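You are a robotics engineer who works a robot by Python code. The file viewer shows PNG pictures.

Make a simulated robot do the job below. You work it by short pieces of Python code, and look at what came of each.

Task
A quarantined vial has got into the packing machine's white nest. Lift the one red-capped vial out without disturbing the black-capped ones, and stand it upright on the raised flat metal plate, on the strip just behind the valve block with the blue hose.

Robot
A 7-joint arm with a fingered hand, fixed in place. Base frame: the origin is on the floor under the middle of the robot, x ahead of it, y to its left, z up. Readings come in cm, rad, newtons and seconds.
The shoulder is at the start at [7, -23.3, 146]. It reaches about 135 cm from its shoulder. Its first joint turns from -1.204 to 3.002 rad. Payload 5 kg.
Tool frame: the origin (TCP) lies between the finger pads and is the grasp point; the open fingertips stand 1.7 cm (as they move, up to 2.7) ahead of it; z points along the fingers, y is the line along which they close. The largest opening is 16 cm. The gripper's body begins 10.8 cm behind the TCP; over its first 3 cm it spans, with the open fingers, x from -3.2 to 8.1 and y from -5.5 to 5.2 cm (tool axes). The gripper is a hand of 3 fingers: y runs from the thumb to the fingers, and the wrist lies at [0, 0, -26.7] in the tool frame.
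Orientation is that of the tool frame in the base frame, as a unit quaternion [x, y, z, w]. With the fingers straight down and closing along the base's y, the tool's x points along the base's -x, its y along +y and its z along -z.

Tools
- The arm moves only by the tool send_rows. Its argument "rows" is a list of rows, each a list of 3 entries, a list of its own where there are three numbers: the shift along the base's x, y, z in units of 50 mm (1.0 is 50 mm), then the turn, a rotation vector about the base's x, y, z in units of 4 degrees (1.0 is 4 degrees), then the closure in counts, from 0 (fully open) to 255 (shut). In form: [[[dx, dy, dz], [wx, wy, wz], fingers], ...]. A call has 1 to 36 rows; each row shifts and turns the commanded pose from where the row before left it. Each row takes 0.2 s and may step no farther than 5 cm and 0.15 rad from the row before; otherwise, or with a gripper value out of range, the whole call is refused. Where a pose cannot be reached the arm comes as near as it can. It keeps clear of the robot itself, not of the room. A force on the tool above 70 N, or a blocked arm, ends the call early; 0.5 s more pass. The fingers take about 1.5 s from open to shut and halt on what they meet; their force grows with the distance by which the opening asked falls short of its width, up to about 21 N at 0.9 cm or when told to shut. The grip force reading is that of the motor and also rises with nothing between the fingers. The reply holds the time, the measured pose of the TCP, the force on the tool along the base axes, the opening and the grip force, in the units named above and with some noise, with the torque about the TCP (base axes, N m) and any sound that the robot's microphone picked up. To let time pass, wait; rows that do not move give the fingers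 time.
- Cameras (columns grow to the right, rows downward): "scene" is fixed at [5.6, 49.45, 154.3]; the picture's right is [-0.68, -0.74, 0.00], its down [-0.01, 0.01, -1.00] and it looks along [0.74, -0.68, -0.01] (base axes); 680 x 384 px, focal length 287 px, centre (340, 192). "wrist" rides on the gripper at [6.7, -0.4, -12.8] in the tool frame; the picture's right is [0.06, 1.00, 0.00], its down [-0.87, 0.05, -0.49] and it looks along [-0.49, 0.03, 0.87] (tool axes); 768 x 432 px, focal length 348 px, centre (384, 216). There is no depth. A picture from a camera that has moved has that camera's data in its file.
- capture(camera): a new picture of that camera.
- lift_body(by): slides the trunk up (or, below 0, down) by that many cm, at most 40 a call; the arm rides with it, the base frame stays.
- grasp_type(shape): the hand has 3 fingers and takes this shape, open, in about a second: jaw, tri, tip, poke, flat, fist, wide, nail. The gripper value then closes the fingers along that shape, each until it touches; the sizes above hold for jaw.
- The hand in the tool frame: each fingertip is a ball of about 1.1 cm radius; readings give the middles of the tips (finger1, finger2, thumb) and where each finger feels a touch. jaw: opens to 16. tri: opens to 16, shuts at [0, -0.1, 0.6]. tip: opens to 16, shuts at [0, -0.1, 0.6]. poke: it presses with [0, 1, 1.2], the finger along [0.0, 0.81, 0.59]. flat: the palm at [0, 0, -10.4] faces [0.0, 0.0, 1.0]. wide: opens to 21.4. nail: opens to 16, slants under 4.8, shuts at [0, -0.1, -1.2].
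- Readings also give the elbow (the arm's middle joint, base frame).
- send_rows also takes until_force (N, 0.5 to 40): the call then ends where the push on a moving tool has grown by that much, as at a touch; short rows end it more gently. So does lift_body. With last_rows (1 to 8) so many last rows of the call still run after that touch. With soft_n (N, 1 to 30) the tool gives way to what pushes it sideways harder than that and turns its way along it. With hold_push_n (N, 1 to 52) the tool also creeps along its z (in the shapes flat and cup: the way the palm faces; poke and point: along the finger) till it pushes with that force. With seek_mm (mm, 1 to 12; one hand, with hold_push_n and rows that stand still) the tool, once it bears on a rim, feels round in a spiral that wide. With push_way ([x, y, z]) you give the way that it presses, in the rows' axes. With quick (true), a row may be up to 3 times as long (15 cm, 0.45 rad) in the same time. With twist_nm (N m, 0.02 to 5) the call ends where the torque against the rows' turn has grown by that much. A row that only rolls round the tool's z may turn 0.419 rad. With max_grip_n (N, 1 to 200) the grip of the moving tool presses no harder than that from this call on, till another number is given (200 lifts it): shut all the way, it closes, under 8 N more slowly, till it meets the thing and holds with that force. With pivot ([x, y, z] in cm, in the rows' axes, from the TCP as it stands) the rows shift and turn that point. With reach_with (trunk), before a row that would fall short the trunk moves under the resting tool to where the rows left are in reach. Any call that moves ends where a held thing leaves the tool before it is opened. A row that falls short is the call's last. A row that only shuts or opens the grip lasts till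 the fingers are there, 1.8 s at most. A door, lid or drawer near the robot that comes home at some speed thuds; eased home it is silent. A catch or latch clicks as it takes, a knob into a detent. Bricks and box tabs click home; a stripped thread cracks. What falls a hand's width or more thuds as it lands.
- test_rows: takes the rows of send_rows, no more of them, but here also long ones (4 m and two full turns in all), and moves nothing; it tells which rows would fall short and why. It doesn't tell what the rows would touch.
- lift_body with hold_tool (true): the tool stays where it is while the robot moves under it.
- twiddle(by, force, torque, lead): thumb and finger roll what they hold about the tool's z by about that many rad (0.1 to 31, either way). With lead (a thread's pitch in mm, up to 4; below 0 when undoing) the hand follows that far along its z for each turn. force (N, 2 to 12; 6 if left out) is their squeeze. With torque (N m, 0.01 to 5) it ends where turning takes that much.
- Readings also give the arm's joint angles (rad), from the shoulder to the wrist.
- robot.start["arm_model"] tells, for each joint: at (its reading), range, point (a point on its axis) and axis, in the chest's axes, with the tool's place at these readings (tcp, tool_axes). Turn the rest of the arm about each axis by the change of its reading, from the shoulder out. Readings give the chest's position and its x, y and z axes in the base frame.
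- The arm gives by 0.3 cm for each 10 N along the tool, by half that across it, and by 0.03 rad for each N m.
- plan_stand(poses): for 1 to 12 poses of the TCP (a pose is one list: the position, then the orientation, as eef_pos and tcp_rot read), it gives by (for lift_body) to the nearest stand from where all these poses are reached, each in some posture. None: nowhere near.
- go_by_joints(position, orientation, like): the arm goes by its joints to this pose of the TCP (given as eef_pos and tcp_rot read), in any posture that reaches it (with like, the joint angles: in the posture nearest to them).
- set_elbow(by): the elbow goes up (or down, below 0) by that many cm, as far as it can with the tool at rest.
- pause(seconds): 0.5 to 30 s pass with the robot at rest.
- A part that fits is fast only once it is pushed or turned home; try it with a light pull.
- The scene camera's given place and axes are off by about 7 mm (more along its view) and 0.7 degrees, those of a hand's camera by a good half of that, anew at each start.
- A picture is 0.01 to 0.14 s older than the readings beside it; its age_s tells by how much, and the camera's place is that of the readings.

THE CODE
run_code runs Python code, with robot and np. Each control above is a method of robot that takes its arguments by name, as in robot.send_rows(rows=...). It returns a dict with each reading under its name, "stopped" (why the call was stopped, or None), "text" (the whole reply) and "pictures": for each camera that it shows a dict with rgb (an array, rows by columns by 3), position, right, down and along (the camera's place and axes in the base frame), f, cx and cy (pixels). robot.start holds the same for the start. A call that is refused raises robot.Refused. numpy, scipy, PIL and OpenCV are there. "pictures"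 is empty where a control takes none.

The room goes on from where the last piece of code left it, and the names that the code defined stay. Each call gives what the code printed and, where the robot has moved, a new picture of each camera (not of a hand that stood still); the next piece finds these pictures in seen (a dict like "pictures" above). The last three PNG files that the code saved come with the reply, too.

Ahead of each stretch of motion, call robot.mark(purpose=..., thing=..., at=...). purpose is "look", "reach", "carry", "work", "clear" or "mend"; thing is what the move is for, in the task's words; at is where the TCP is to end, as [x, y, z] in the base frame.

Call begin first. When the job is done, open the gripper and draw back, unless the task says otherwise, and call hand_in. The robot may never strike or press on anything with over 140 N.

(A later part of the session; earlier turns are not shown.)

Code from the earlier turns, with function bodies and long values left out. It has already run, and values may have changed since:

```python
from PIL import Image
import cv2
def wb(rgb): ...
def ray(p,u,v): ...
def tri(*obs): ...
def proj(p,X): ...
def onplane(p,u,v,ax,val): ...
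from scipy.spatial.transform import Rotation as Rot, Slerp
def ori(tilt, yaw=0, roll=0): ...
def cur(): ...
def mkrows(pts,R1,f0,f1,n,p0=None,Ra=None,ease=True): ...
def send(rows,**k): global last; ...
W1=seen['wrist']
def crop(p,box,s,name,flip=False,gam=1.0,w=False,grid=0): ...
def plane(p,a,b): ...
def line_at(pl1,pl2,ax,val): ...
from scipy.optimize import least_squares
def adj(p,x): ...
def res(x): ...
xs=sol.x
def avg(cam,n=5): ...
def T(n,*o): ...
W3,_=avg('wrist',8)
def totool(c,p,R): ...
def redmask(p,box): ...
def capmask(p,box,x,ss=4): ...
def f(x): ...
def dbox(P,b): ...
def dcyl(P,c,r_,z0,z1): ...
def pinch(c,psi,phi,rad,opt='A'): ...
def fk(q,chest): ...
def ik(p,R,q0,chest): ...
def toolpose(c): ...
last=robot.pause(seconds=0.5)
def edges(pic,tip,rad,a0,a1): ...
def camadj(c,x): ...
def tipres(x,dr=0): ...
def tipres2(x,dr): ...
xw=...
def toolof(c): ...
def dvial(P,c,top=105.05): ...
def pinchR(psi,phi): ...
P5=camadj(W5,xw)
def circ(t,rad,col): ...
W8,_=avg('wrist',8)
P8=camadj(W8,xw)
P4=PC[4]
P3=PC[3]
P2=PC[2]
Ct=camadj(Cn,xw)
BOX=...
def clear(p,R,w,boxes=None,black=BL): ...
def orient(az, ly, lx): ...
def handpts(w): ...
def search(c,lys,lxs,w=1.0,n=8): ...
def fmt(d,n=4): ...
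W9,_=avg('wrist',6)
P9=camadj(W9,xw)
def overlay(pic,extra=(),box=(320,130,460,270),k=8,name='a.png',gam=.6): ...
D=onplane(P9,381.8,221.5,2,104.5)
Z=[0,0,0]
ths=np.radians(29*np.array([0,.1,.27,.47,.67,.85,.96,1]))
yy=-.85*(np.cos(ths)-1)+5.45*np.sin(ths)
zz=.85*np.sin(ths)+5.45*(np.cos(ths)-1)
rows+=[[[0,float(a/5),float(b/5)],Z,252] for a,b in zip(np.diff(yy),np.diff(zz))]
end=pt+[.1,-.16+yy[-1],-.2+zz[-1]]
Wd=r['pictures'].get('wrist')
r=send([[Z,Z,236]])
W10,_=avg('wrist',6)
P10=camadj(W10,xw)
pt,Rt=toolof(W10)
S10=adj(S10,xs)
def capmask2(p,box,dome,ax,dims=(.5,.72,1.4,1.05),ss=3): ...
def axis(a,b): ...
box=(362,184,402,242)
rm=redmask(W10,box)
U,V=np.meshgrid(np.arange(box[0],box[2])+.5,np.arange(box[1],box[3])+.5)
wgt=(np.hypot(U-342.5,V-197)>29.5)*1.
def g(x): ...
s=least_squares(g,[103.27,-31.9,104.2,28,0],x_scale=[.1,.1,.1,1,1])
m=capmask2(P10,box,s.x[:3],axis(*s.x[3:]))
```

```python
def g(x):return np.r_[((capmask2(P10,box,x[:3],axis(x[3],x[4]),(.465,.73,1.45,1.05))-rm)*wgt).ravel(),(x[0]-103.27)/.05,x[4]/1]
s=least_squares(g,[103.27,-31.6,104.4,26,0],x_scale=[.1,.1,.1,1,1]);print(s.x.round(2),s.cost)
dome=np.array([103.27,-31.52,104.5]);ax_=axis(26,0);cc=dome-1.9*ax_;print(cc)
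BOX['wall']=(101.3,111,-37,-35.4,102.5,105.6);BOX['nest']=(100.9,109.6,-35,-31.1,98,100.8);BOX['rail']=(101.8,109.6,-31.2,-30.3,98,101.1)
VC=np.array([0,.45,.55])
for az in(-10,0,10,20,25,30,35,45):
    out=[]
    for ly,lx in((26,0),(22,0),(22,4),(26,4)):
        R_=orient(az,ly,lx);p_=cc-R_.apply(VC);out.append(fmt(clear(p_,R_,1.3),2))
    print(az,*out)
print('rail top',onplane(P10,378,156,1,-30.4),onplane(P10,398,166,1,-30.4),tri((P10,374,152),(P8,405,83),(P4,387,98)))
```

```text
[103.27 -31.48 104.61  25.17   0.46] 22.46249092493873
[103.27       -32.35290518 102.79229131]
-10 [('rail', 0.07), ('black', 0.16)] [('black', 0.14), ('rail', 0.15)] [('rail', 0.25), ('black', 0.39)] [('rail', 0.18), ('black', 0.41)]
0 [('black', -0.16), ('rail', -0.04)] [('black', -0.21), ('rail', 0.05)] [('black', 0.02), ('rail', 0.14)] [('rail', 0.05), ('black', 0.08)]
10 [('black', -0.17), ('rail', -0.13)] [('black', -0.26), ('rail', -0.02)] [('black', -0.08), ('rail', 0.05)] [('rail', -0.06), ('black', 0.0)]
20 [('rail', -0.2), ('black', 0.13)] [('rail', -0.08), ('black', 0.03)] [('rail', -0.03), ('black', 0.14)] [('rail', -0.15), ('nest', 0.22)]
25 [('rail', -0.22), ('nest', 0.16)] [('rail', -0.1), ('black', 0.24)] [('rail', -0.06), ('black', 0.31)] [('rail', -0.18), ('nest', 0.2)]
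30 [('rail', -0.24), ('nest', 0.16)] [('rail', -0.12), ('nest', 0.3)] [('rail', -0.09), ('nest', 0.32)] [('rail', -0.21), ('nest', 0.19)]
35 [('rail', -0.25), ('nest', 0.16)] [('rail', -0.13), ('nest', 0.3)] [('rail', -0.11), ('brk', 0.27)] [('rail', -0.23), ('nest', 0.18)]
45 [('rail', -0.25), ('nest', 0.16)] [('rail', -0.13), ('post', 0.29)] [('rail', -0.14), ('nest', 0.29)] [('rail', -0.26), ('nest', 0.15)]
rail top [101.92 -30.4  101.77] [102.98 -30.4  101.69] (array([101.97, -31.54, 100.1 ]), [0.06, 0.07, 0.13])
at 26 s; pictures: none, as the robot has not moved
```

```python
T('rail top front L',(P3,326.5,111.5),(P4,391,97),(P10,373,154),(P2,327,154.5))
T('rail bottom front L',(P4,397.5,79),(P10,380,128),(P3,331,93))
T('nest FL top',(P3,320,99.5),(P4,377,90.5),(P10,357,147),(P2,321.5,145))
T('nest FL bottom',(P4,378,84.5),(P10,359,136.5),(P3,321,94))
T('seam L',(P4,386,97),(P10,368,153),(P3,320,107.5))
T('screwA',(P4,406.5,94),(P10,393,149),(P3,331,116),(P5,417.5,114))
a=plane(P4,(393,97),(472,146));b=plane(P3,(326.5,111.5),(331,180));print([line_at(a,b,0,x) for x in(102,105)])
a=plane(P10,(378,155.5),(398,165.5));print([line_at(a,b,0,x) for x in(102,105)])
crop(W8,(370,50,530,180),8,'a.png',gam=1.2,grid=10,flip=True)
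crop(W3,(305,85,345,190),11,'b.png',gam=1.4,grid=5,flip=True)
crop(W1,(185,160,230,230),14,'c.png',gam=1.2,grid=5,flip=True)
```

```text
rail top front L [101.8 -30.7 101.4] [0.02, 0.11, 0.04, 0.07]
rail bottom front L [101.82 -30.84  98.66] [0.15, 0.11, 0.22]
nest FL top [101.07 -31.26 100.75] [0.03, 0.01, 0.02, 0.01]
nest FL bottom [101.01 -31.28  99.95] [0.02, 0.07, 0.05]
seam L [101.71 -31.26 100.84] [0.01, 0.08, 0.09]
screwA [102.59 -30.43 100.66] [0.06, 0.03, 0.06, 0.09]
[array([102.  , -30.68, 101.5 ]), array([105.  , -30.74, 101.22])]
[array([102.  , -30.72, 101.28]), array([105.  , -30.79, 100.94])]
at 26 s; pictures: a.png, b.png, c.png
```

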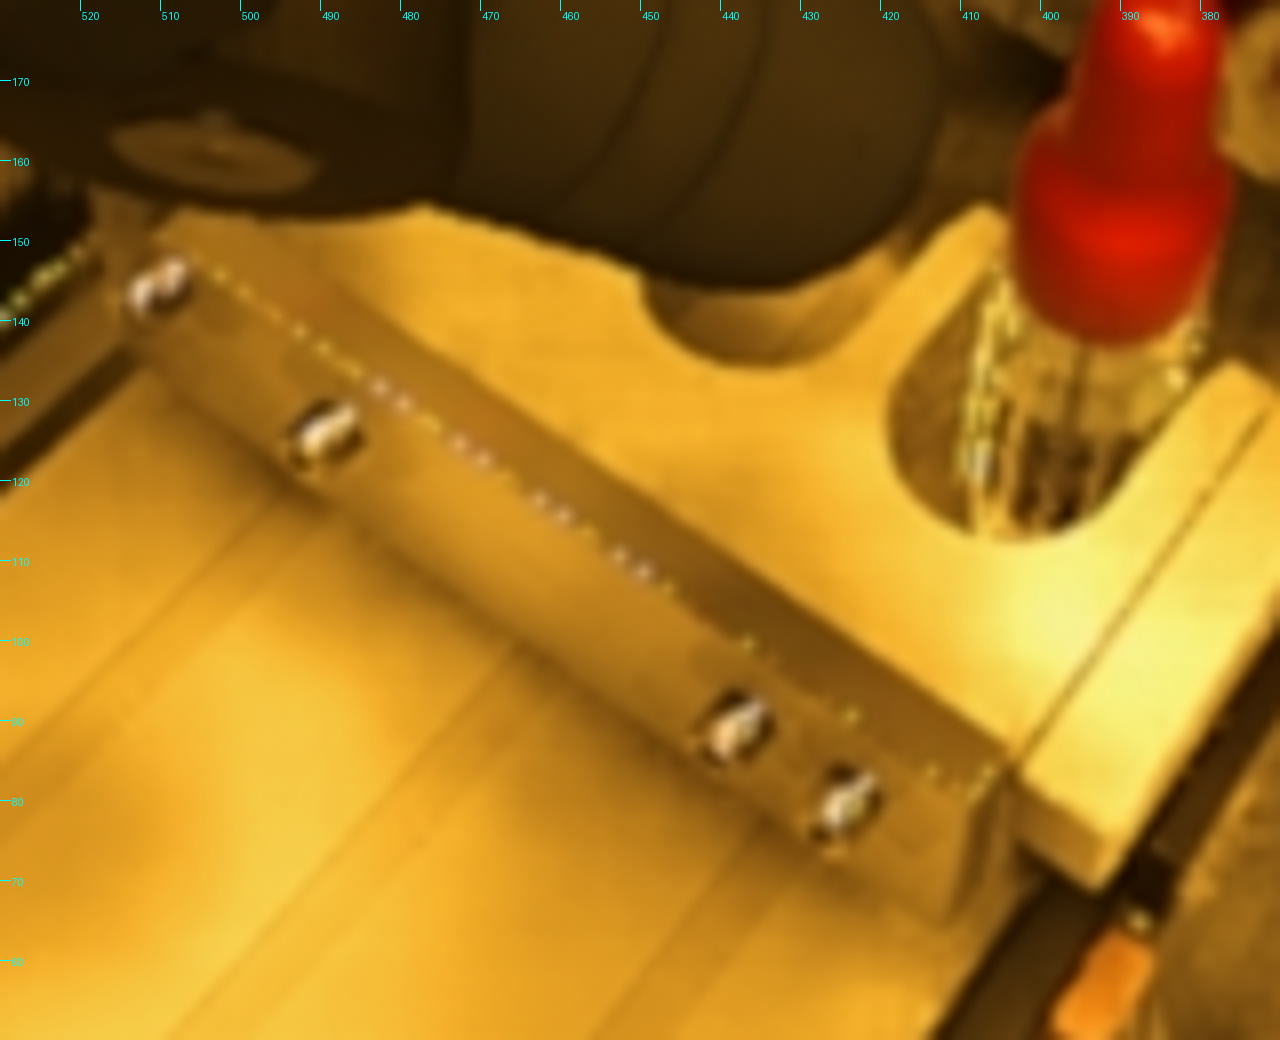

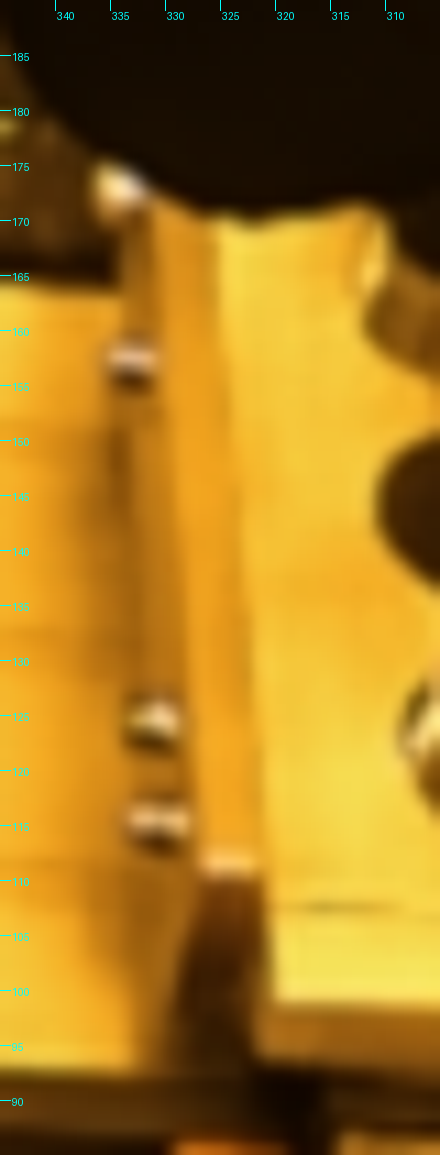

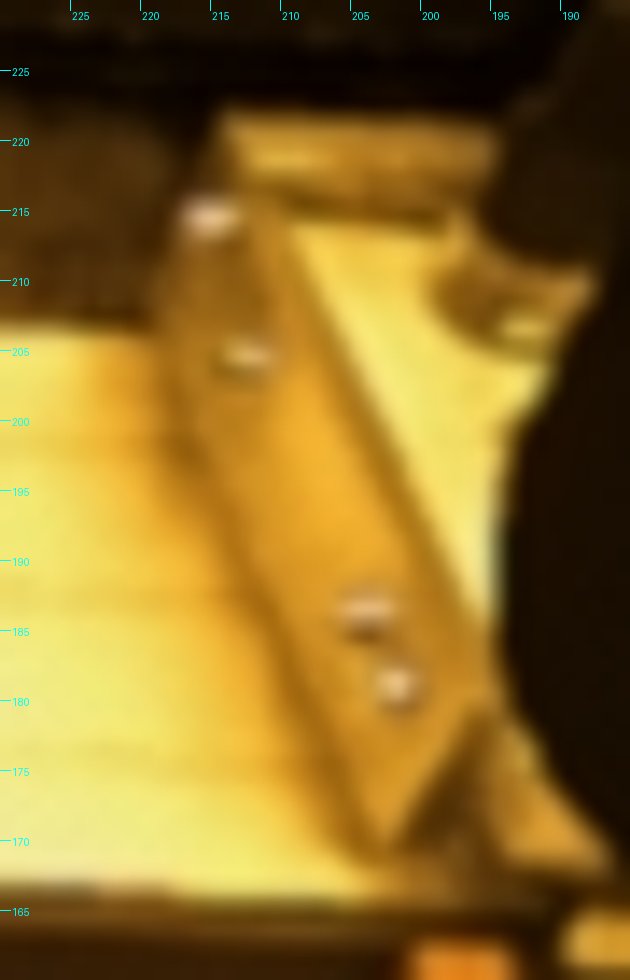

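```python
BOX['rail']=(101.75,109.6,-31.2,-30.68,98,101.38);BOX['back']=(108.9,109.6,-35,-30.7,98,101.5)
dome=np.array([103.27,-31.52,104.52]);ax_=axis(25.5,0);cc=dome-1.85*ax_
out=[]
for az in range(-60,300,5):
    for ly in(14,18,22,26,30):
        for lx in(-8,-4,0,4,8):
            R_=orient(az,ly,lx);p_=cc-R_.apply(VC);d=clear(p_,R_,1.2)
            ss=[float((p_+R_.apply(t)-dome)@ax_) for t in([1.5,1.36,.57],[-1.5,1.36,.57],[0,-1.46,.48])]
            out.append((round(min(d.values()),2),az,ly,lx,fmt(d,3),np.round(ss,2).tolist()))
out.sort(reverse=True)
for o in out[:16]:print(o)
print()
for o in [o for o in out if o[1]<100 and max(o[5])<-1.6][:10]:print(o)
```

```text
(0.3, -10, 14, 8, [('rail', 0.3), ('wall', 0.38), ('nest', 0.52)], [-1.46, -2.12, -1.95])
(0.25, -5, 14, 8, [('rail', 0.25), ('black', 0.42), ('wall', 0.47)], [-1.45, -2.09, -1.99])
(0.22, -15, 14, 4, [('wall', 0.22), ('rail', 0.23), ('upper', 0.47)], [-1.55, -2.18, -1.8])
(0.21, 0, 14, 8, [('rail', 0.21), ('black', 0.25), ('wall', 0.57)], [-1.45, -2.06, -2.02])
(0.21, -10, 18, 8, [('rail', 0.21), ('wall', 0.41), ('nest', 0.5)], [-1.55, -2.01, -1.97])
(0.19, -10, 14, 4, [('rail', 0.19), ('wall', 0.38), ('black', 0.41)], [-1.53, -2.16, -1.83])
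(0.19, -15, 14, 8, [('rail', 0.19), ('wall', 0.22), ('upper', 0.47)], [-1.47, -2.15, -1.91])
(0.17, 195, 14, -4, [('rail', 0.17), ('top', 0.19), ('post', 0.19)], [-2.18, -1.55, -1.8])
(0.16, 185, 18, -8, [('rail', 0.16), ('black', 0.19), ('post', 0.45)], [-1.98, -1.55, -2.0])
(0.16, -5, 18, 8, [('rail', 0.16), ('black', 0.45), ('wall', 0.5)], [-1.55, -1.98, -2.0])
(0.16, -15, 18, 4, [('rail', 0.16), ('wall', 0.34), ('nest', 0.6)], [-1.63, -2.06, -1.83])
(0.16, -20, 18, 4, [('rail', 0.16), ('wall', 0.18), ('upper', 0.43)], [-1.64, -2.07, -1.81])
(0.15, -5, 14, 4, [('rail', 0.15), ('black', 0.18), ('wall', 0.47)], [-1.52, -2.14, -1.87])
(0.15, -15, 18, 8, [('rail', 0.15), ('wall', 0.34), ('nest', 0.44)], [-1.55, -2.03, -1.95])
(0.14, 190, 18, -8, [('rail', 0.14), ('post', 0.36), ('black', 0.39)], [-2.01, -1.55, -1.97])
(0.13, 195, 18, -4, [('rail', 0.13), ('post', 0.29), ('wall', 0.34)], [-2.06, -1.63, -1.83])

(0.16, -15, 18, 4, [('rail', 0.16), ('wall', 0.34), ('nest', 0.6)], [-1.63, -2.06, -1.83])
(0.16, -20, 18, 4, [('rail', 0.16), ('wall', 0.18), ('upper', 0.43)], [-1.64, -2.07, -1.81])
(0.13, -10, 22, 8, [('rail', 0.13), ('wall', 0.45), ('nest', 0.47)], [-1.64, -1.9, -2.0])
(0.13, -15, 22, 8, [('rail', 0.13), ('wall', 0.38), ('nest', 0.41)], [-1.63, -1.92, -1.98])
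(0.12, -15, 14, 0, [('rail', 0.12), ('wall', 0.22), ('black', 0.45)], [-1.63, -2.21, -1.68])
(0.12, -25, 22, 0, [('rail', 0.12), ('wall', 0.17), ('black', 0.35)], [-1.81, -1.98, -1.73])
(0.11, -10, 18, 4, [('rail', 0.11), ('wall', 0.41), ('black', 0.42)], [-1.62, -2.04, -1.86])
(0.11, -20, 22, 4, [('rail', 0.11), ('wall', 0.32), ('nest', 0.49)], [-1.72, -1.95, -1.85])
(0.1, -15, 26, 8, [('rail', 0.1), ('nest', 0.37), ('wall', 0.43)], [-1.72, -1.8, -2.01])
(0.1, -20, 18, 0, [('rail', 0.1), ('wall', 0.18), ('upper', 0.43)], [-1.73, -2.09, -1.7])
at 26 s; pictures: none, as the robot has not moved
```

```python
Rc=orient(-12,17,5)
for w in(1.2,1.5):print(w,fmt(clear(cc-Rc.apply(VC),Rc,w),5))
def dred(P,dome,ax):
    s_=(P-dome)@ax;r_=np.linalg.norm(P-dome-s_[:,None]*ax,axis=1)
    def cyl(rad,a,b):
        u=r_-rad;v=np.maximum(a-s_,s_-b);return np.hypot(np.maximum(u,0),np.maximum(v,0))+np.minimum(np.maximum(u,v),0)
    return np.minimum.reduce([np.linalg.norm(P-dome,axis=1)-.46,cyl(.5,-1.45,-.5),cyl(.73,-2.5,-1.45),cyl(.85,-5.6,-2.6)])
pm=dome-0.25*ax_-Rc.apply([0,.4,.55])
def runpath(rows,p,R,w0,show=True):
    for r_ in rows:
        p=p+np.array(r_[0])*5;R=Rot.from_rotvec(np.radians(np.array(r_[1])*4))*R;w=round(16*(1-r_[2]/255),2)
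        P,Rr=handpts(w);print(p.round(2),w,fmt(clear(p,R,w),3),'red',(dred(R.apply(P)+p,dome,ax_)-Rr).min().round(2))
rows=mkrows([pm],Rc,231,231,9,p0=pt,Ra=Rt)
runpath(rows,pt,Rt,1.5)
print(robot.test_rows(rows=rows)['text'])
```

```text
1.2 [('rail', 0.17), ('wall', 0.37), ('black', 0.57), ('nest', 0.6), ('upper', 0.7)]
1.5 [('rail', 0.2), ('wall', 0.34), ('black', 0.48), ('nest', 0.58), ('upper', 0.68)]
[102.8  -30.59 104.46] 1.51 [('black', 1.62), ('rail', 1.69), ('brk', 2.07)] red 0.36
[102.8  -30.67 104.49] 1.51 [('black', 1.43), ('rail', 1.63), ('brk', 2.11)] red 0.29
[102.81 -30.78 104.53] 1.51 [('black', 1.23), ('rail', 1.57), ('nest', 2.16)] red 0.23
[102.81 -30.9  104.57] 1.51 [('black', 1.04), ('rail', 1.52), ('nest', 2.13)] red 0.2
[102.82 -31.02 104.62] 1.51 [('black', 0.94), ('rail', 1.49), ('wall', 1.88)] red 0.23
[102.82 -31.14 104.67] 1.51 [('black', 0.94), ('rail', 1.51), ('wall', 1.58)] red 0.29
[102.83 -31.25 104.71] 1.51 [('black', 1.04), ('wall', 1.33), ('rail', 1.55)] red 0.38
[102.83 -31.34 104.74] 1.51 [('wall', 1.14), ('black', 1.16), ('upper', 1.39)] red 0.47
[102.84 -31.39 104.76] 1.51 [('wall', 1.02), ('black', 1.26), ('upper', 1.27)] red 0.53
every row is in reach
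fingertips at the last pose, as now bent (base frame): [[104.9, -30.5, 103.9], [104.3, -33.4, 104.6], [101.2, -31.2, 103.9]]
at 26 s; pictures: scene, wrist
```

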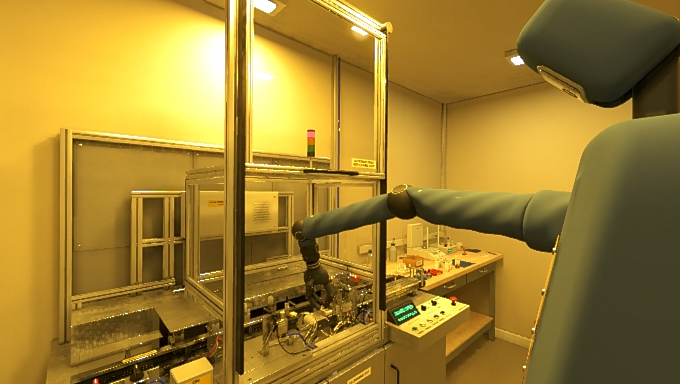

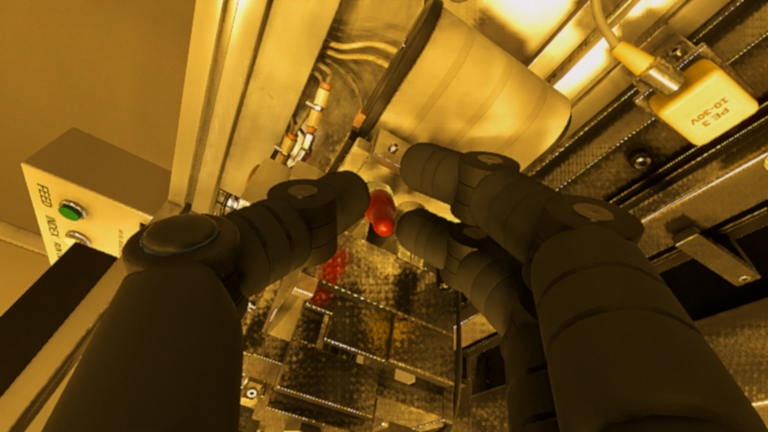

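```python
rows=mkrows([(pt+pm)/2+[.12,0,.1],pm],Rc,231,231,10,p0=pt,Ra=Rt)
runpath(rows,pt,Rt,1.5)
robot.mark(purpose='mend',thing='red-capped vial',at=pm.round(1).tolist())
r=send(rows,until_force=4)
W11,_=avg('wrist',6);P11=camadj(W11,xw);pt,Rt=toolof(W11);print(pt,pm,(Rt*Rc.inv()).as_rotvec())
vt=Rt.inv().apply(dome-pt);print(vt)
overlay(W11,[(vt,.46,'white'),(Rt.inv().apply(cc-pt),.73,'lime')],box=(320,120,470,280),k=7)
```

```text
[102.82 -30.57 104.47] 1.51 [('black', 1.63), ('rail', 1.71), ('brk', 2.09)] red 0.4
[102.86 -30.63 104.52] 1.51 [('black', 1.46), ('rail', 1.69), ('brk', 2.14)] red 0.37
[102.89 -30.72 104.58] 1.51 [('black', 1.26), ('rail', 1.66), ('brk', 2.21)] red 0.34
[102.92 -30.82 104.64] 1.51 [('black', 1.09), ('rail', 1.63), ('nest', 2.23)] red 0.33
[102.93 -30.93 104.69] 1.51 [('black', 0.95), ('rail', 1.6), ('wall', 2.07)] red 0.33
[102.93 -31.04 104.72] 1.51 [('black', 0.91), ('rail', 1.58), ('wall', 1.79)] red 0.35
[102.91 -31.15 104.74] 1.51 [('black', 0.95), ('wall', 1.53), ('rail', 1.58)] red 0.39
[102.89 -31.25 104.75] 1.51 [('black', 1.05), ('wall', 1.3), ('upper', 1.56)] red 0.44
[102.86 -31.33 104.76] 1.51 [('wall', 1.13), ('black', 1.17), ('upper', 1.38)] red 0.49
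[102.84 -31.39 104.76] 1.51 [('wall', 1.02), ('black', 1.26), ('upper', 1.27)] red 0.53
time: 28.9
eef_pos: [102.93, -31.43, 104.6]
tcp_rot: [0.772, 0.616, -0.06, 0.141]
ft_force: [0.5, 0.4, -0.4]
wrist_torque: [-0.01, 0.0, -0.01]
gripper_width: 1.31
finger_force: 0.1
shape: tip
fingertips: [[1.47, 1.87, 0.67], [-1.49, 1.76, 0.68], [0.01, -1.94, 0.56]]
joint angles: [1.703, 0.297, -2.133, 0.92, -1.332, 0.12, 2.426]
elbow: [61.45, -36.73, 151.68]
joints allow a turn about the tool's z of: [0.698, -5.585]
trunk travel left (down, up): [-85.0, 9.0]
chest position: [0.89, -0.49, 146.07]
chest axes: [[1.0, 0.0, -0.0061], [0.0, 1.0, 0.0031], [0.0061, -0.0031, 1.0]]
[102.89056309 -31.34695583 104.69968858] [102.83650791 -31.38729256 104.75999688] [-0.00075487  0.00403966  0.00025341]
[-0.02606438  0.37678382  0.25210959]
at 29 s; pictures: scene, wrist, a.png
```

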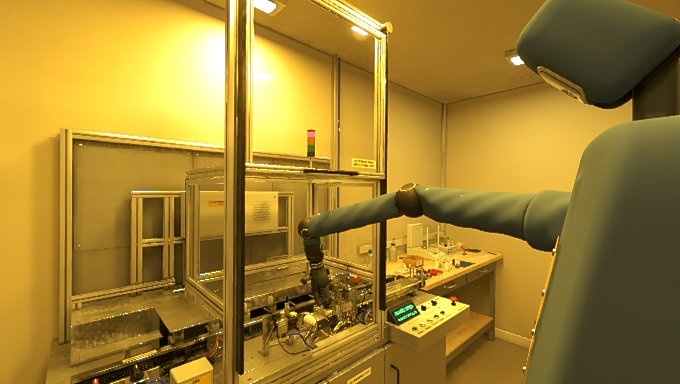

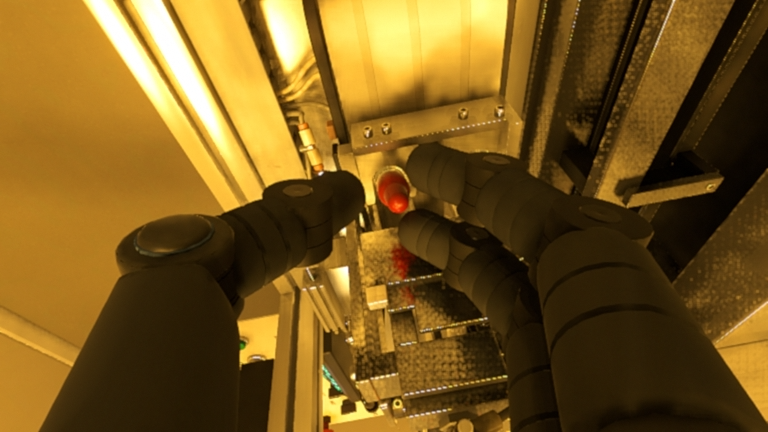

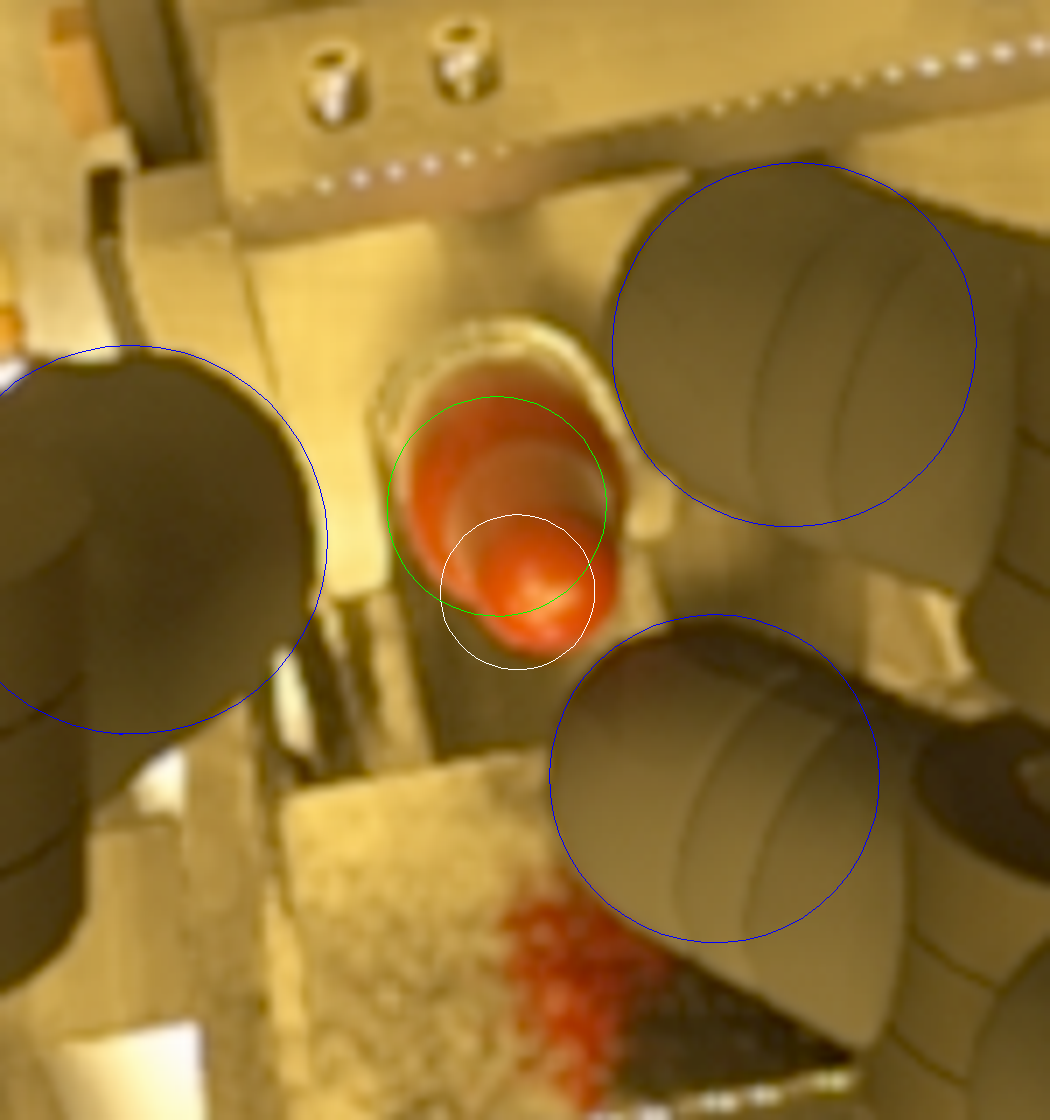

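```python
T('dome',(P10,383.7,226),(P11,398,203.3))
XA=np.array([102.62,-30.47,100.63]);XB=np.array([103.54,-30.5,100.6]);XC=np.array([107.19,-30.52,100.66])
print('P11',proj(P11,XA),proj(P11,XB),proj(P11,XC),'P10',proj(P10,XA))
box2=(374,168,414,218);rm2=redmask(W11,box2)
def shift(p,d):q=dict(p);q['position']=p['position']+d;return q
dims=(.465,.73,1.45,1.05)
def g(x):
    a=shift(P10,x[5:8]);b=shift(P11,x[8:11])
    return np.r_[((capmask2(a,box,x[:3],axis(x[3],x[4]),dims)-rm)*wgt).ravel(),(capmask2(b,box2,x[:3],axis(x[3],x[4]),dims)-rm2).ravel(),
      proj(a,XA)-(393,149),proj(a,(101.07,-31.26,100.75))-(357,147),proj(b,XA)-(367.7,133),proj(b,XB)-(386,129.5),proj(b,XC)-(463,113),x[5:]/.1]
s=least_squares(g,np.r_[103.3,-31.5,104.5,26,0,np.zeros(6)],x_scale=[.1,.1,.1,1,1]+[.1]*6);print(s.x.round(2),s.cost,s.fun[-16:-6].round(1))
d2=s.x[:3];a2=axis(s.x[3],s.x[4]);pt2=pt+s.x[8:11]
print('dome in tool',Rt.inv().apply(d2-pt2),'axis in tool',Rt.inv().apply(-a2))
crop(W11,(340,90,520,260),7,'a.png',gam=.8,grid=10)
```

```text
dome [103.46 -31.87 104.13] [0.01, 0.01]
P11 [366.32442675 135.45490986] [385.43644442 132.04759101] [461.68623442 118.71276907] P10 [393.23082392 150.24428591]
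[ 1.0335e+02 -3.1650e+01  1.0452e+02  2.5270e+01  6.6000e-01  2.0000e-02
 -4.0000e-02  4.0000e-02 -7.0000e-02 -1.2000e-01  3.0000e-02] 55.41658298713621 [ 0.5 -0.   0.5 -1.  -0.5 -0.4  0.4 -0.3 -0.1  2.8]
dome in tool [0.00856874 0.51575779 0.29617452] axis in tool [-0.15888212 -0.05385581  0.98582758]
at 29 s; pictures: a.png
```

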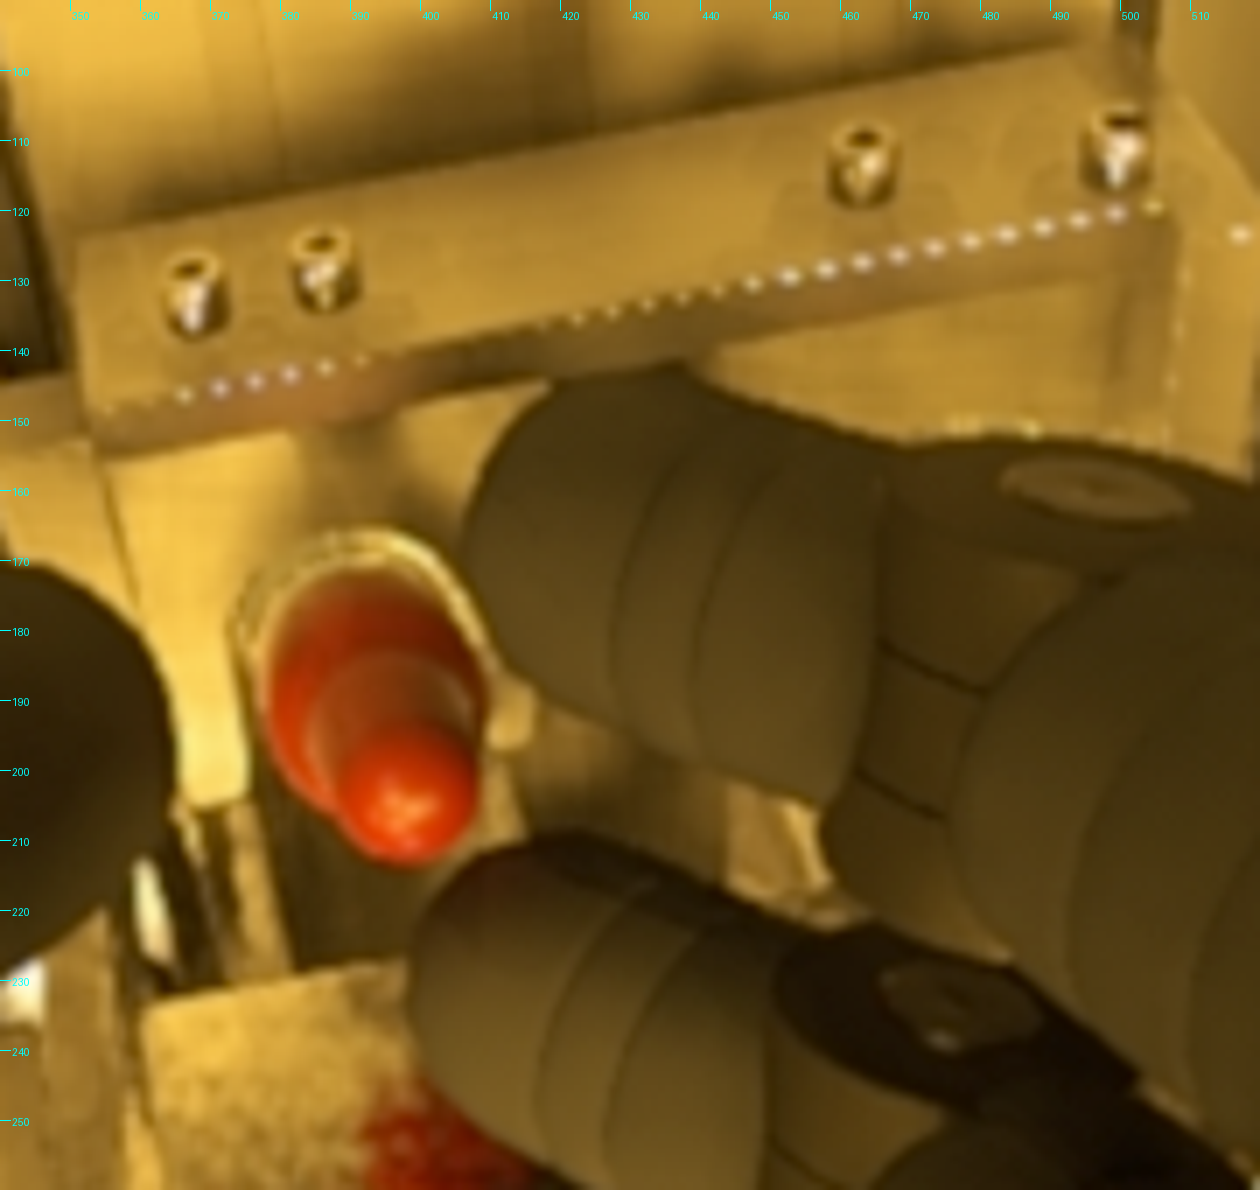

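```python
dv=Rt.apply([-.34,0,1.67]);pc=pt+dv;print(pc,fmt(clear(pc+s.x[8:11],Rt,1.4),5))
rows=mkrows([pc],Rt,231,231,5,p0=pt,Ra=Rt)
robot.mark(purpose='mend',thing='red-capped vial',at=pc.round(1).tolist())
r=send(rows,until_force=3)
W12,_=avg('wrist',6);P12=camadj(W12,xw);pt,Rt=toolof(W12);print(pt,pc)
overlay(W12,[((.29,.52,-1.27),.46,'white'),((0,.42,.55),.73,'lime')],box=(320,120,470,280),k=7)
```

```text
[102.94500257 -32.15437284 103.19981721] [('rail', 0.12), ('wall', 0.14), ('black', 0.45), ('upper', 0.49), ('nest', 0.51)]
time: 30.8
eef_pos: [103.06, -32.14, 103.27]
tcp_rot: [0.772, 0.617, -0.06, 0.14]
ft_force: [-0.3, 0.7, 1.7]
wrist_torque: [0.03, -0.02, 0.0]
gripper_width: 1.28
finger_force: 0.1
shape: tip
fingertips: [[1.47, 1.87, 0.67], [-1.49, 1.76, 0.68], [-0.01, -1.96, 0.56]]
touch: [[2.08, 1.57, 1.93], -, -]
joint angles: [1.686, 0.3, -2.133, 0.908, -1.319, 0.113, 2.416]
elbow: [61.39, -36.87, 150.09]
joints allow a turn about the tool's z of: [0.698, -5.585]
trunk travel left (down, up): [-85.1, 8.9]
chest position: [0.86, -0.5, 146.07]
chest axes: [[1.0, 0.0, -0.0059], [0.0, 1.0, 0.0031], [0.0059, -0.0031, 1.0]]
stopped in row 5: the force on the tool changed by as much as was asked; the commanded pose now lies on the row's line, as far along as the tool got
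[102.85736628 -32.03834666 103.30119959] [102.94500257 -32.15437284 103.19981721]
at 31 s; pictures: scene, wrist, a.png
```

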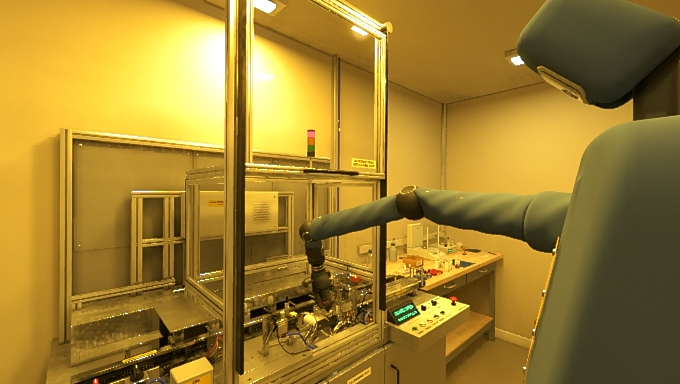

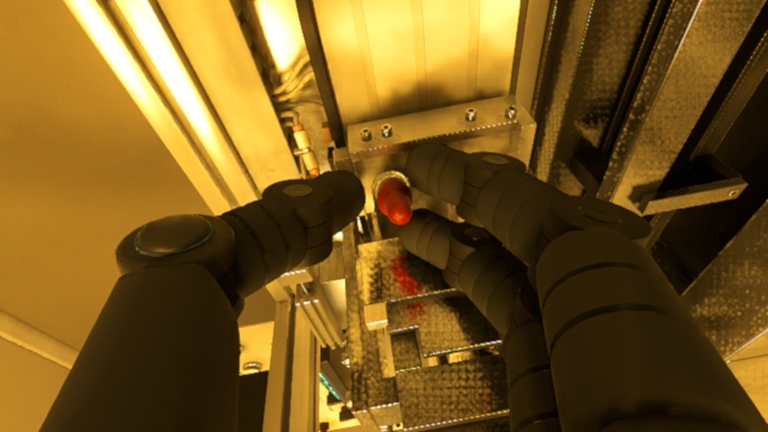

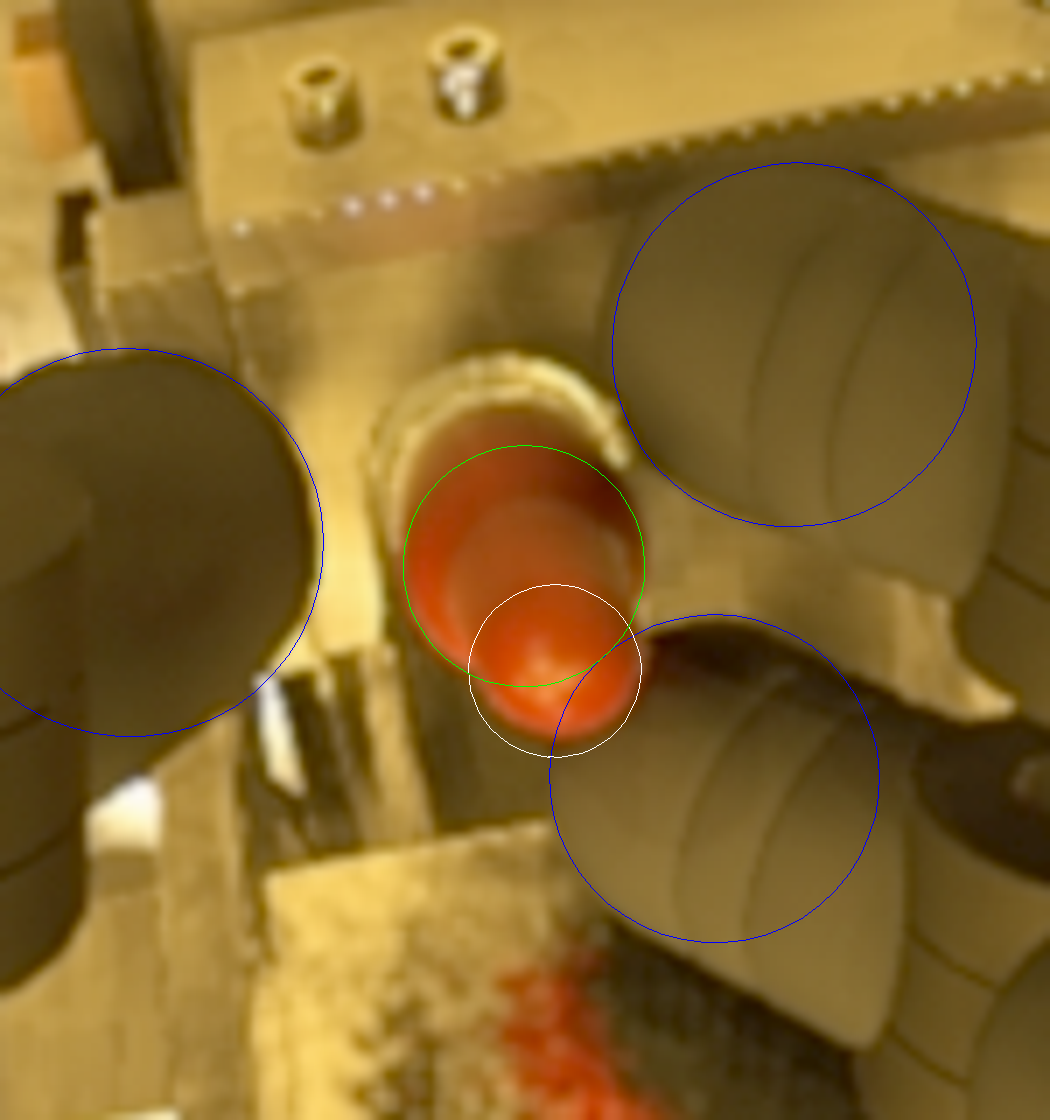

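```python
robot.mark(purpose='mend',thing='red-capped vial',at=pc.round(1).tolist())
r=send([[[0,0,.04/5],Z,249],[Z,Z,249],[Z,Z,249]],max_grip_n=3)
W13,_=avg('wrist',2);P13=camadj(W13,xw);pt,Rt=toolof(W13);print(pt)
overlay(W13,[((.29,.52,-1.27),.46,'white'),((0,.42,.55),.73,'lime')],box=(320,120,470,280),k=7)
```

```text
time: 31.9
eef_pos: [103.07, -32.15, 103.24]
tcp_rot: [0.772, 0.617, -0.061, 0.14]
ft_force: [0.2, -0.5, -0.1]
mean force: [0.3, 0.05, 0.68]
wrist_torque: [0.0, 0.03, 0.02]
gripper_width: 1.03
finger_force: 3.0
shape: tip
fingertips: [[1.52, 1.55, 0.55], [-1.49, 1.42, 0.68], [0.02, -1.38, 0.41]]
touch: [[1.78, 1.06, 1.5], -, [0.03, -0.35, 0.52]]
joint angles: [1.686, 0.3, -2.133, 0.906, -1.319, 0.113, 2.416]
elbow: [61.39, -36.87, 150.09]
joints allow a turn about the tool's z of: [0.698, -5.585]
trunk travel left (down, up): [-85.1, 8.9]
chest position: [0.88, -0.5, 146.07]
chest axes: [[1.0, 0.0, -0.006], [0.0, 1.0, 0.0032], [0.006, -0.0032, 1.0]]
[102.86046109 -32.04268076 103.27551722]
at 32 s; pictures: scene, wrist, a.png
```

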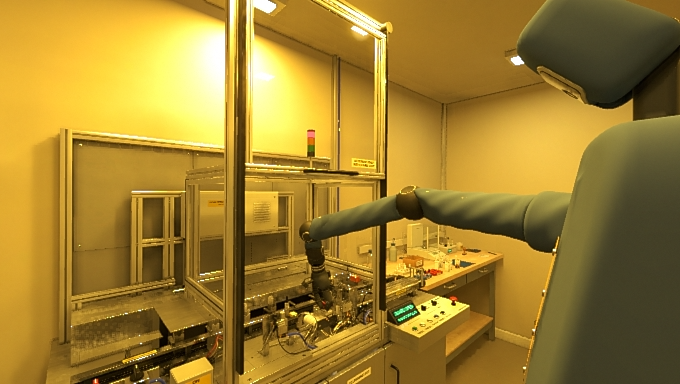

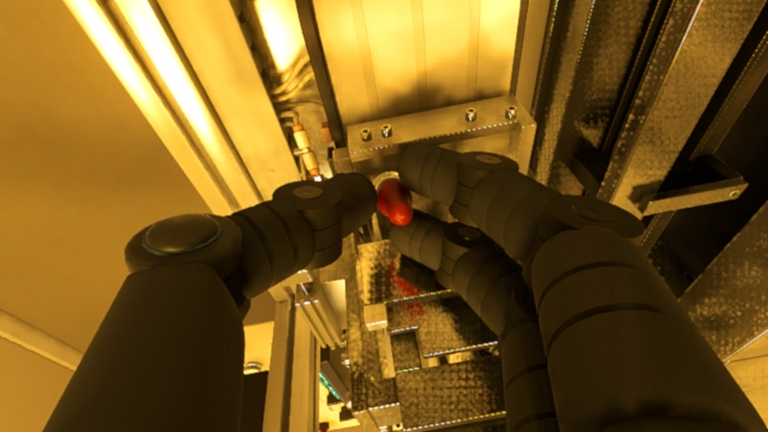

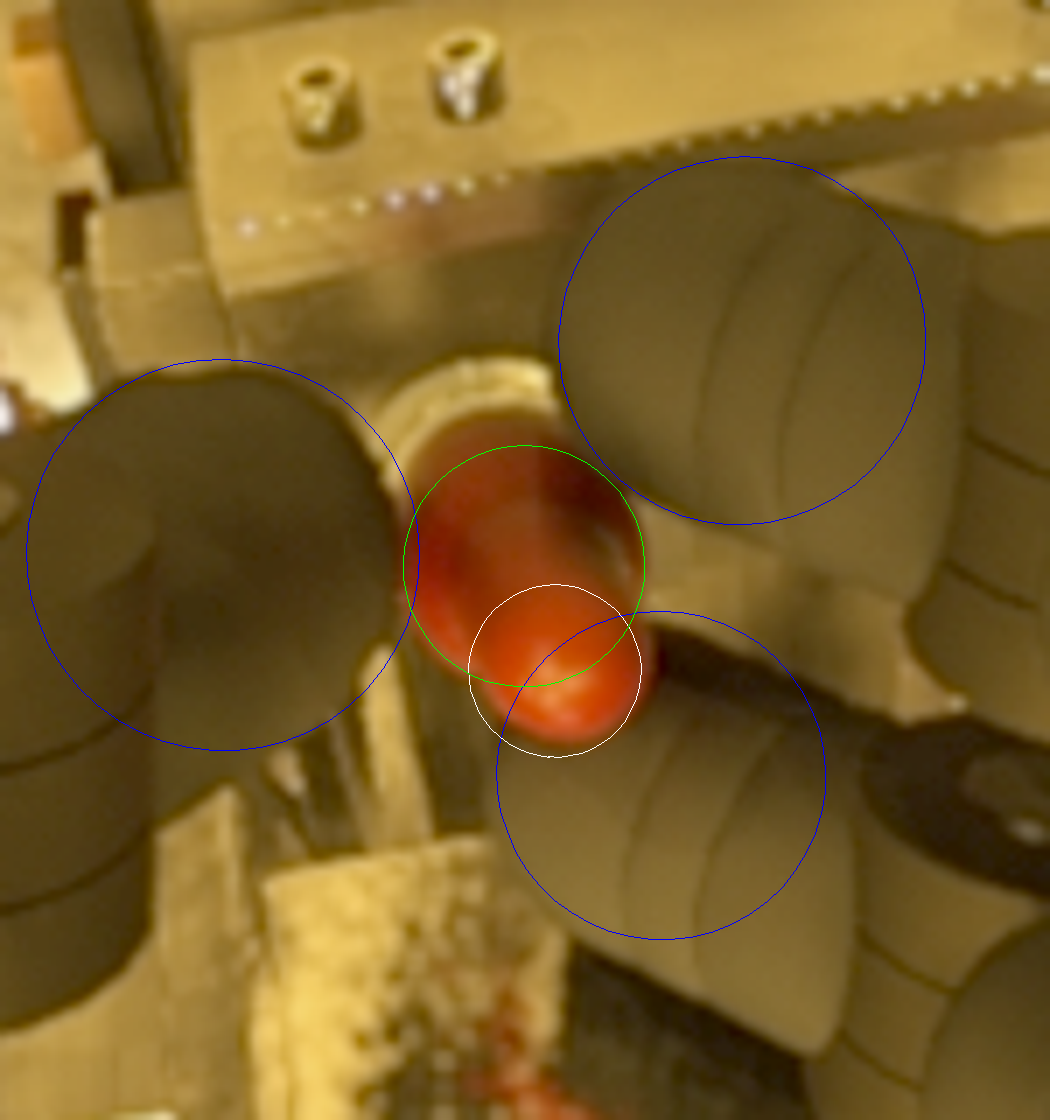

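```python
def capmask3(p,box,dome,ax,sh,ss=3):
    rn,rn2,rc,hn,hc,bias=sh
    us=box[0]+(np.arange((box[2]-box[0])*ss)+.5)/ss;vs=box[1]+(np.arange((box[3]-box[1])*ss)+.5)/ss
    U,V=np.meshgrid(us,vs)
    D=p['along']+p['right']*((U-p['cx'])/p['f'])[...,None]+p['down']*((V-p['cy'])/p['f'])[...,None]
    o=p['position']-dome;Dn=D/np.linalg.norm(D,axis=-1,keepdims=True)
    best=np.linalg.norm(np.cross(Dn,o),axis=-1)-rn
    for s_,r_ in list(zip(np.linspace(0,-hn,10),np.linspace(rn,rn2,10)))+[(a,rc) for a in np.linspace(-hn,-hn-hc,10)]:
        t=(s_-o@ax)/(D@ax);best=np.minimum(best,np.linalg.norm(o+D*t[...,None]-s_*ax,axis=-1)-r_)
    best=best*348/np.linalg.norm(o)-bias
    m=1/(1+np.exp(np.clip(best/0.35,-50,50)))
    return cv2.GaussianBlur(cv2.resize(m,(box[2]-box[0],box[3]-box[1]),interpolation=cv2.INTER_AREA),(0,0),0.6)
def rmask(p,box):
    a=p['rgb'][box[1]:box[3],box[0]:box[2]].astype(float)
    m=np.clip(((a[...,0]-a[...,1])/(a[...,0]+1)-0.33)/0.22,0,1)
    from scipy.ndimage import binary_fill_holes,binary_erosion
    m[binary_erosion(binary_fill_holes(m>.5))]=1;return m
up=[(P2,(290,158,314,194)),(P3,(279,117,308,158)),(P4,(368,132,402,183)),(P5,(370,164,410,234))]
ups=[rmask(p,b) for p,b in up]
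def gu(x):return np.concatenate([(capmask3(shift(p,x[9+3*i:12+3*i]),b,x[:3],np.array([0,0,1.]),x[3:9])-m).ravel() for i,((p,b),m) in enumerate(zip(up,ups))]+[x[9:]/.04,[x[8]/.3]])
su=least_squares(gu,np.r_[103.27,-33.3,104.5,.45,.5,.73,1.45,1.05,0,np.zeros(12)],x_scale=.1,loss='soft_l1',f_scale=.3);print(su.x.round(2));sh=su.x[3:9]
for n,Wx,bx in(('W11',W11,(374,168,414,218)),('W12',W12,(373,174,417,230)),('W13',W13,(373,174,417,230))):
    c=dict(Ct);m=rmask(Wx,bx)
    def gl(x):return (capmask3(c,bx,x[:3],-axis(x[3],x[4]),sh)-m).ravel()
    sl=least_squares(gl,[0,.5,.3,-3,-9] if n=='W11' else [.3,.5,-1.1,-3,-9],x_scale=[.1,.1,.1,1,1],loss='soft_l1',f_scale=.3);print(n,sl.x.round(2),round(sl.cost,1))
dT=sl.x[:3];aT=-axis(*sl.x[3:])
for t in last['fingertips']:
    s_=(np.array(t)-dT)@aT;print('s',round(s_,2),'rho',round(np.linalg.norm(np.array(t)-dT-s_*aT),2),(pt+Rt.apply(t)).round(2))
print('dome',pt+Rt.apply(dT),Rt.apply(aT))
mm=capmask3(c,bx,dT,aT,sh)
Image.fromarray(np.hstack([W13['rgb'][bx[1]:bx[3],bx[0]:bx[2]],np.dstack([m,mm,mm*0])*255]).astype(np.uint8)).resize((88*13,56*13),Image.BICUBIC).save('a.png')
```

```text
[ 1.0323e+02 -3.3290e+01  1.0462e+02  5.0000e-01  5.5000e-01  7.4000e-01
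  1.4100e+00  1.0700e+00  2.1000e-01 -1.0000e-02 -1.0000e-02 -1.0000e-02
  0.0000e+00  1.0000e-02  0.0000e+00  1.0000e-02  1.0000e-02 -1.0000e-02
 -0.0000e+00 -7.0000e-02  8.0000e-02]
W11 [ 0.07  0.49  0.24 -2.89 -9.9 ] 19.4
W12 [  0.48   0.55  -1.47  -5.21 -10.28] 22.3
W13 [  0.47   0.59  -1.47  -7.58 -10.3 ] 17.2
s -1.66 rho 1.83 [104.76 -31.09 102.56]
s -2.34 rho 1.92 [103.95 -33.92 103.23]
s -2.17 rho 1.71 [101.56 -31.87 102.69]
dome [103.42388375 -31.29195026 104.63811533] [0.08991765 0.42565975 0.90040468]
at 32 s; pictures: a.png
```

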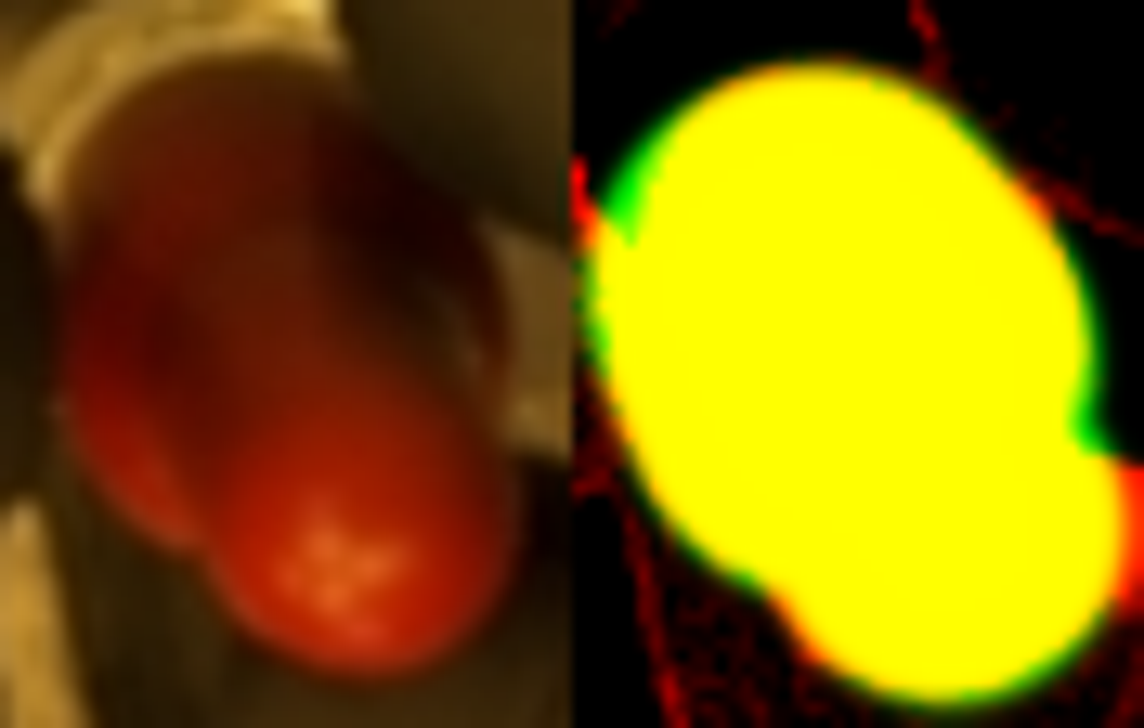

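```python
tp=[pt+Rt.apply(t) for t in last['fingertips']]
a_=(tp[1]-tp[2]);a_/=np.linalg.norm(a_);mid=(tp[1]+tp[2])/2
rv=np.radians(2)*a_
if np.cross(rv,tp[0]-mid)[2]<0:rv=-rv
dp=np.cross(rv,pt-mid)+np.array([0,0.02,.11]);print(np.cross(rv,tp[0]-mid),dp,fmt(clear(pt+dp,Rot.from_rotvec(rv)*Rt,.6),5))
robot.mark(purpose='mend',thing='red-capped vial',at=(pt+dp).round(1).tolist())
r=send([[(dp/5).tolist(),(np.degrees(rv)/4).tolist(),249]]+[[Z,Z,249]]*4,max_grip_n=3)
W14,_=avg('wrist',1);P14=camadj(W14,xw);pt,Rt=toolof(W14);print(pt)
overlay(W14,[((.29,.52,-1.27),.46,'white'),((0,.42,.55),.73,'lime')],box=(320,120,470,280),k=7)
```

```text
[-0.00185298  0.02217224  0.09198162] [-0.01216471  0.01227113  0.13463438] [('rail', 0.29), ('wall', 0.48), ('nest', 0.72), ('black', 0.75), ('upper', 0.76)]
time: 33.1
eef_pos: [102.93, -32.14, 103.39]
tcp_rot: [0.775, 0.616, -0.044, 0.137]
ft_force: [-1.4, 0.3, -0.3]
mean force: [0.13, 0.43, -0.08]
wrist_torque: [-0.02, -0.01, -0.01]
gripper_width: 1.02
finger_force: 2.9
shape: tip
fingertips: [[1.52, 1.55, 0.55], [-1.49, 1.42, 0.68], [0.02, -1.38, 0.41]]
joint angles: [1.693, 0.332, -2.114, 0.951, -1.297, 0.098, 2.436]
elbow: [60.94, -38.57, 150.81]
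joints allow a turn about the tool's z of: [0.698, -5.585]
trunk travel left (down, up): [-85.1, 8.9]
chest position: [0.88, -0.53, 146.07]
chest axes: [[1.0, -0.0001, -0.006], [0.0001, 1.0, 0.0034], [0.006, -0.0034, 1.0]]
[102.76741754 -32.27714857 103.48464174]
at 33 s; pictures: scene, wrist, a.png
```

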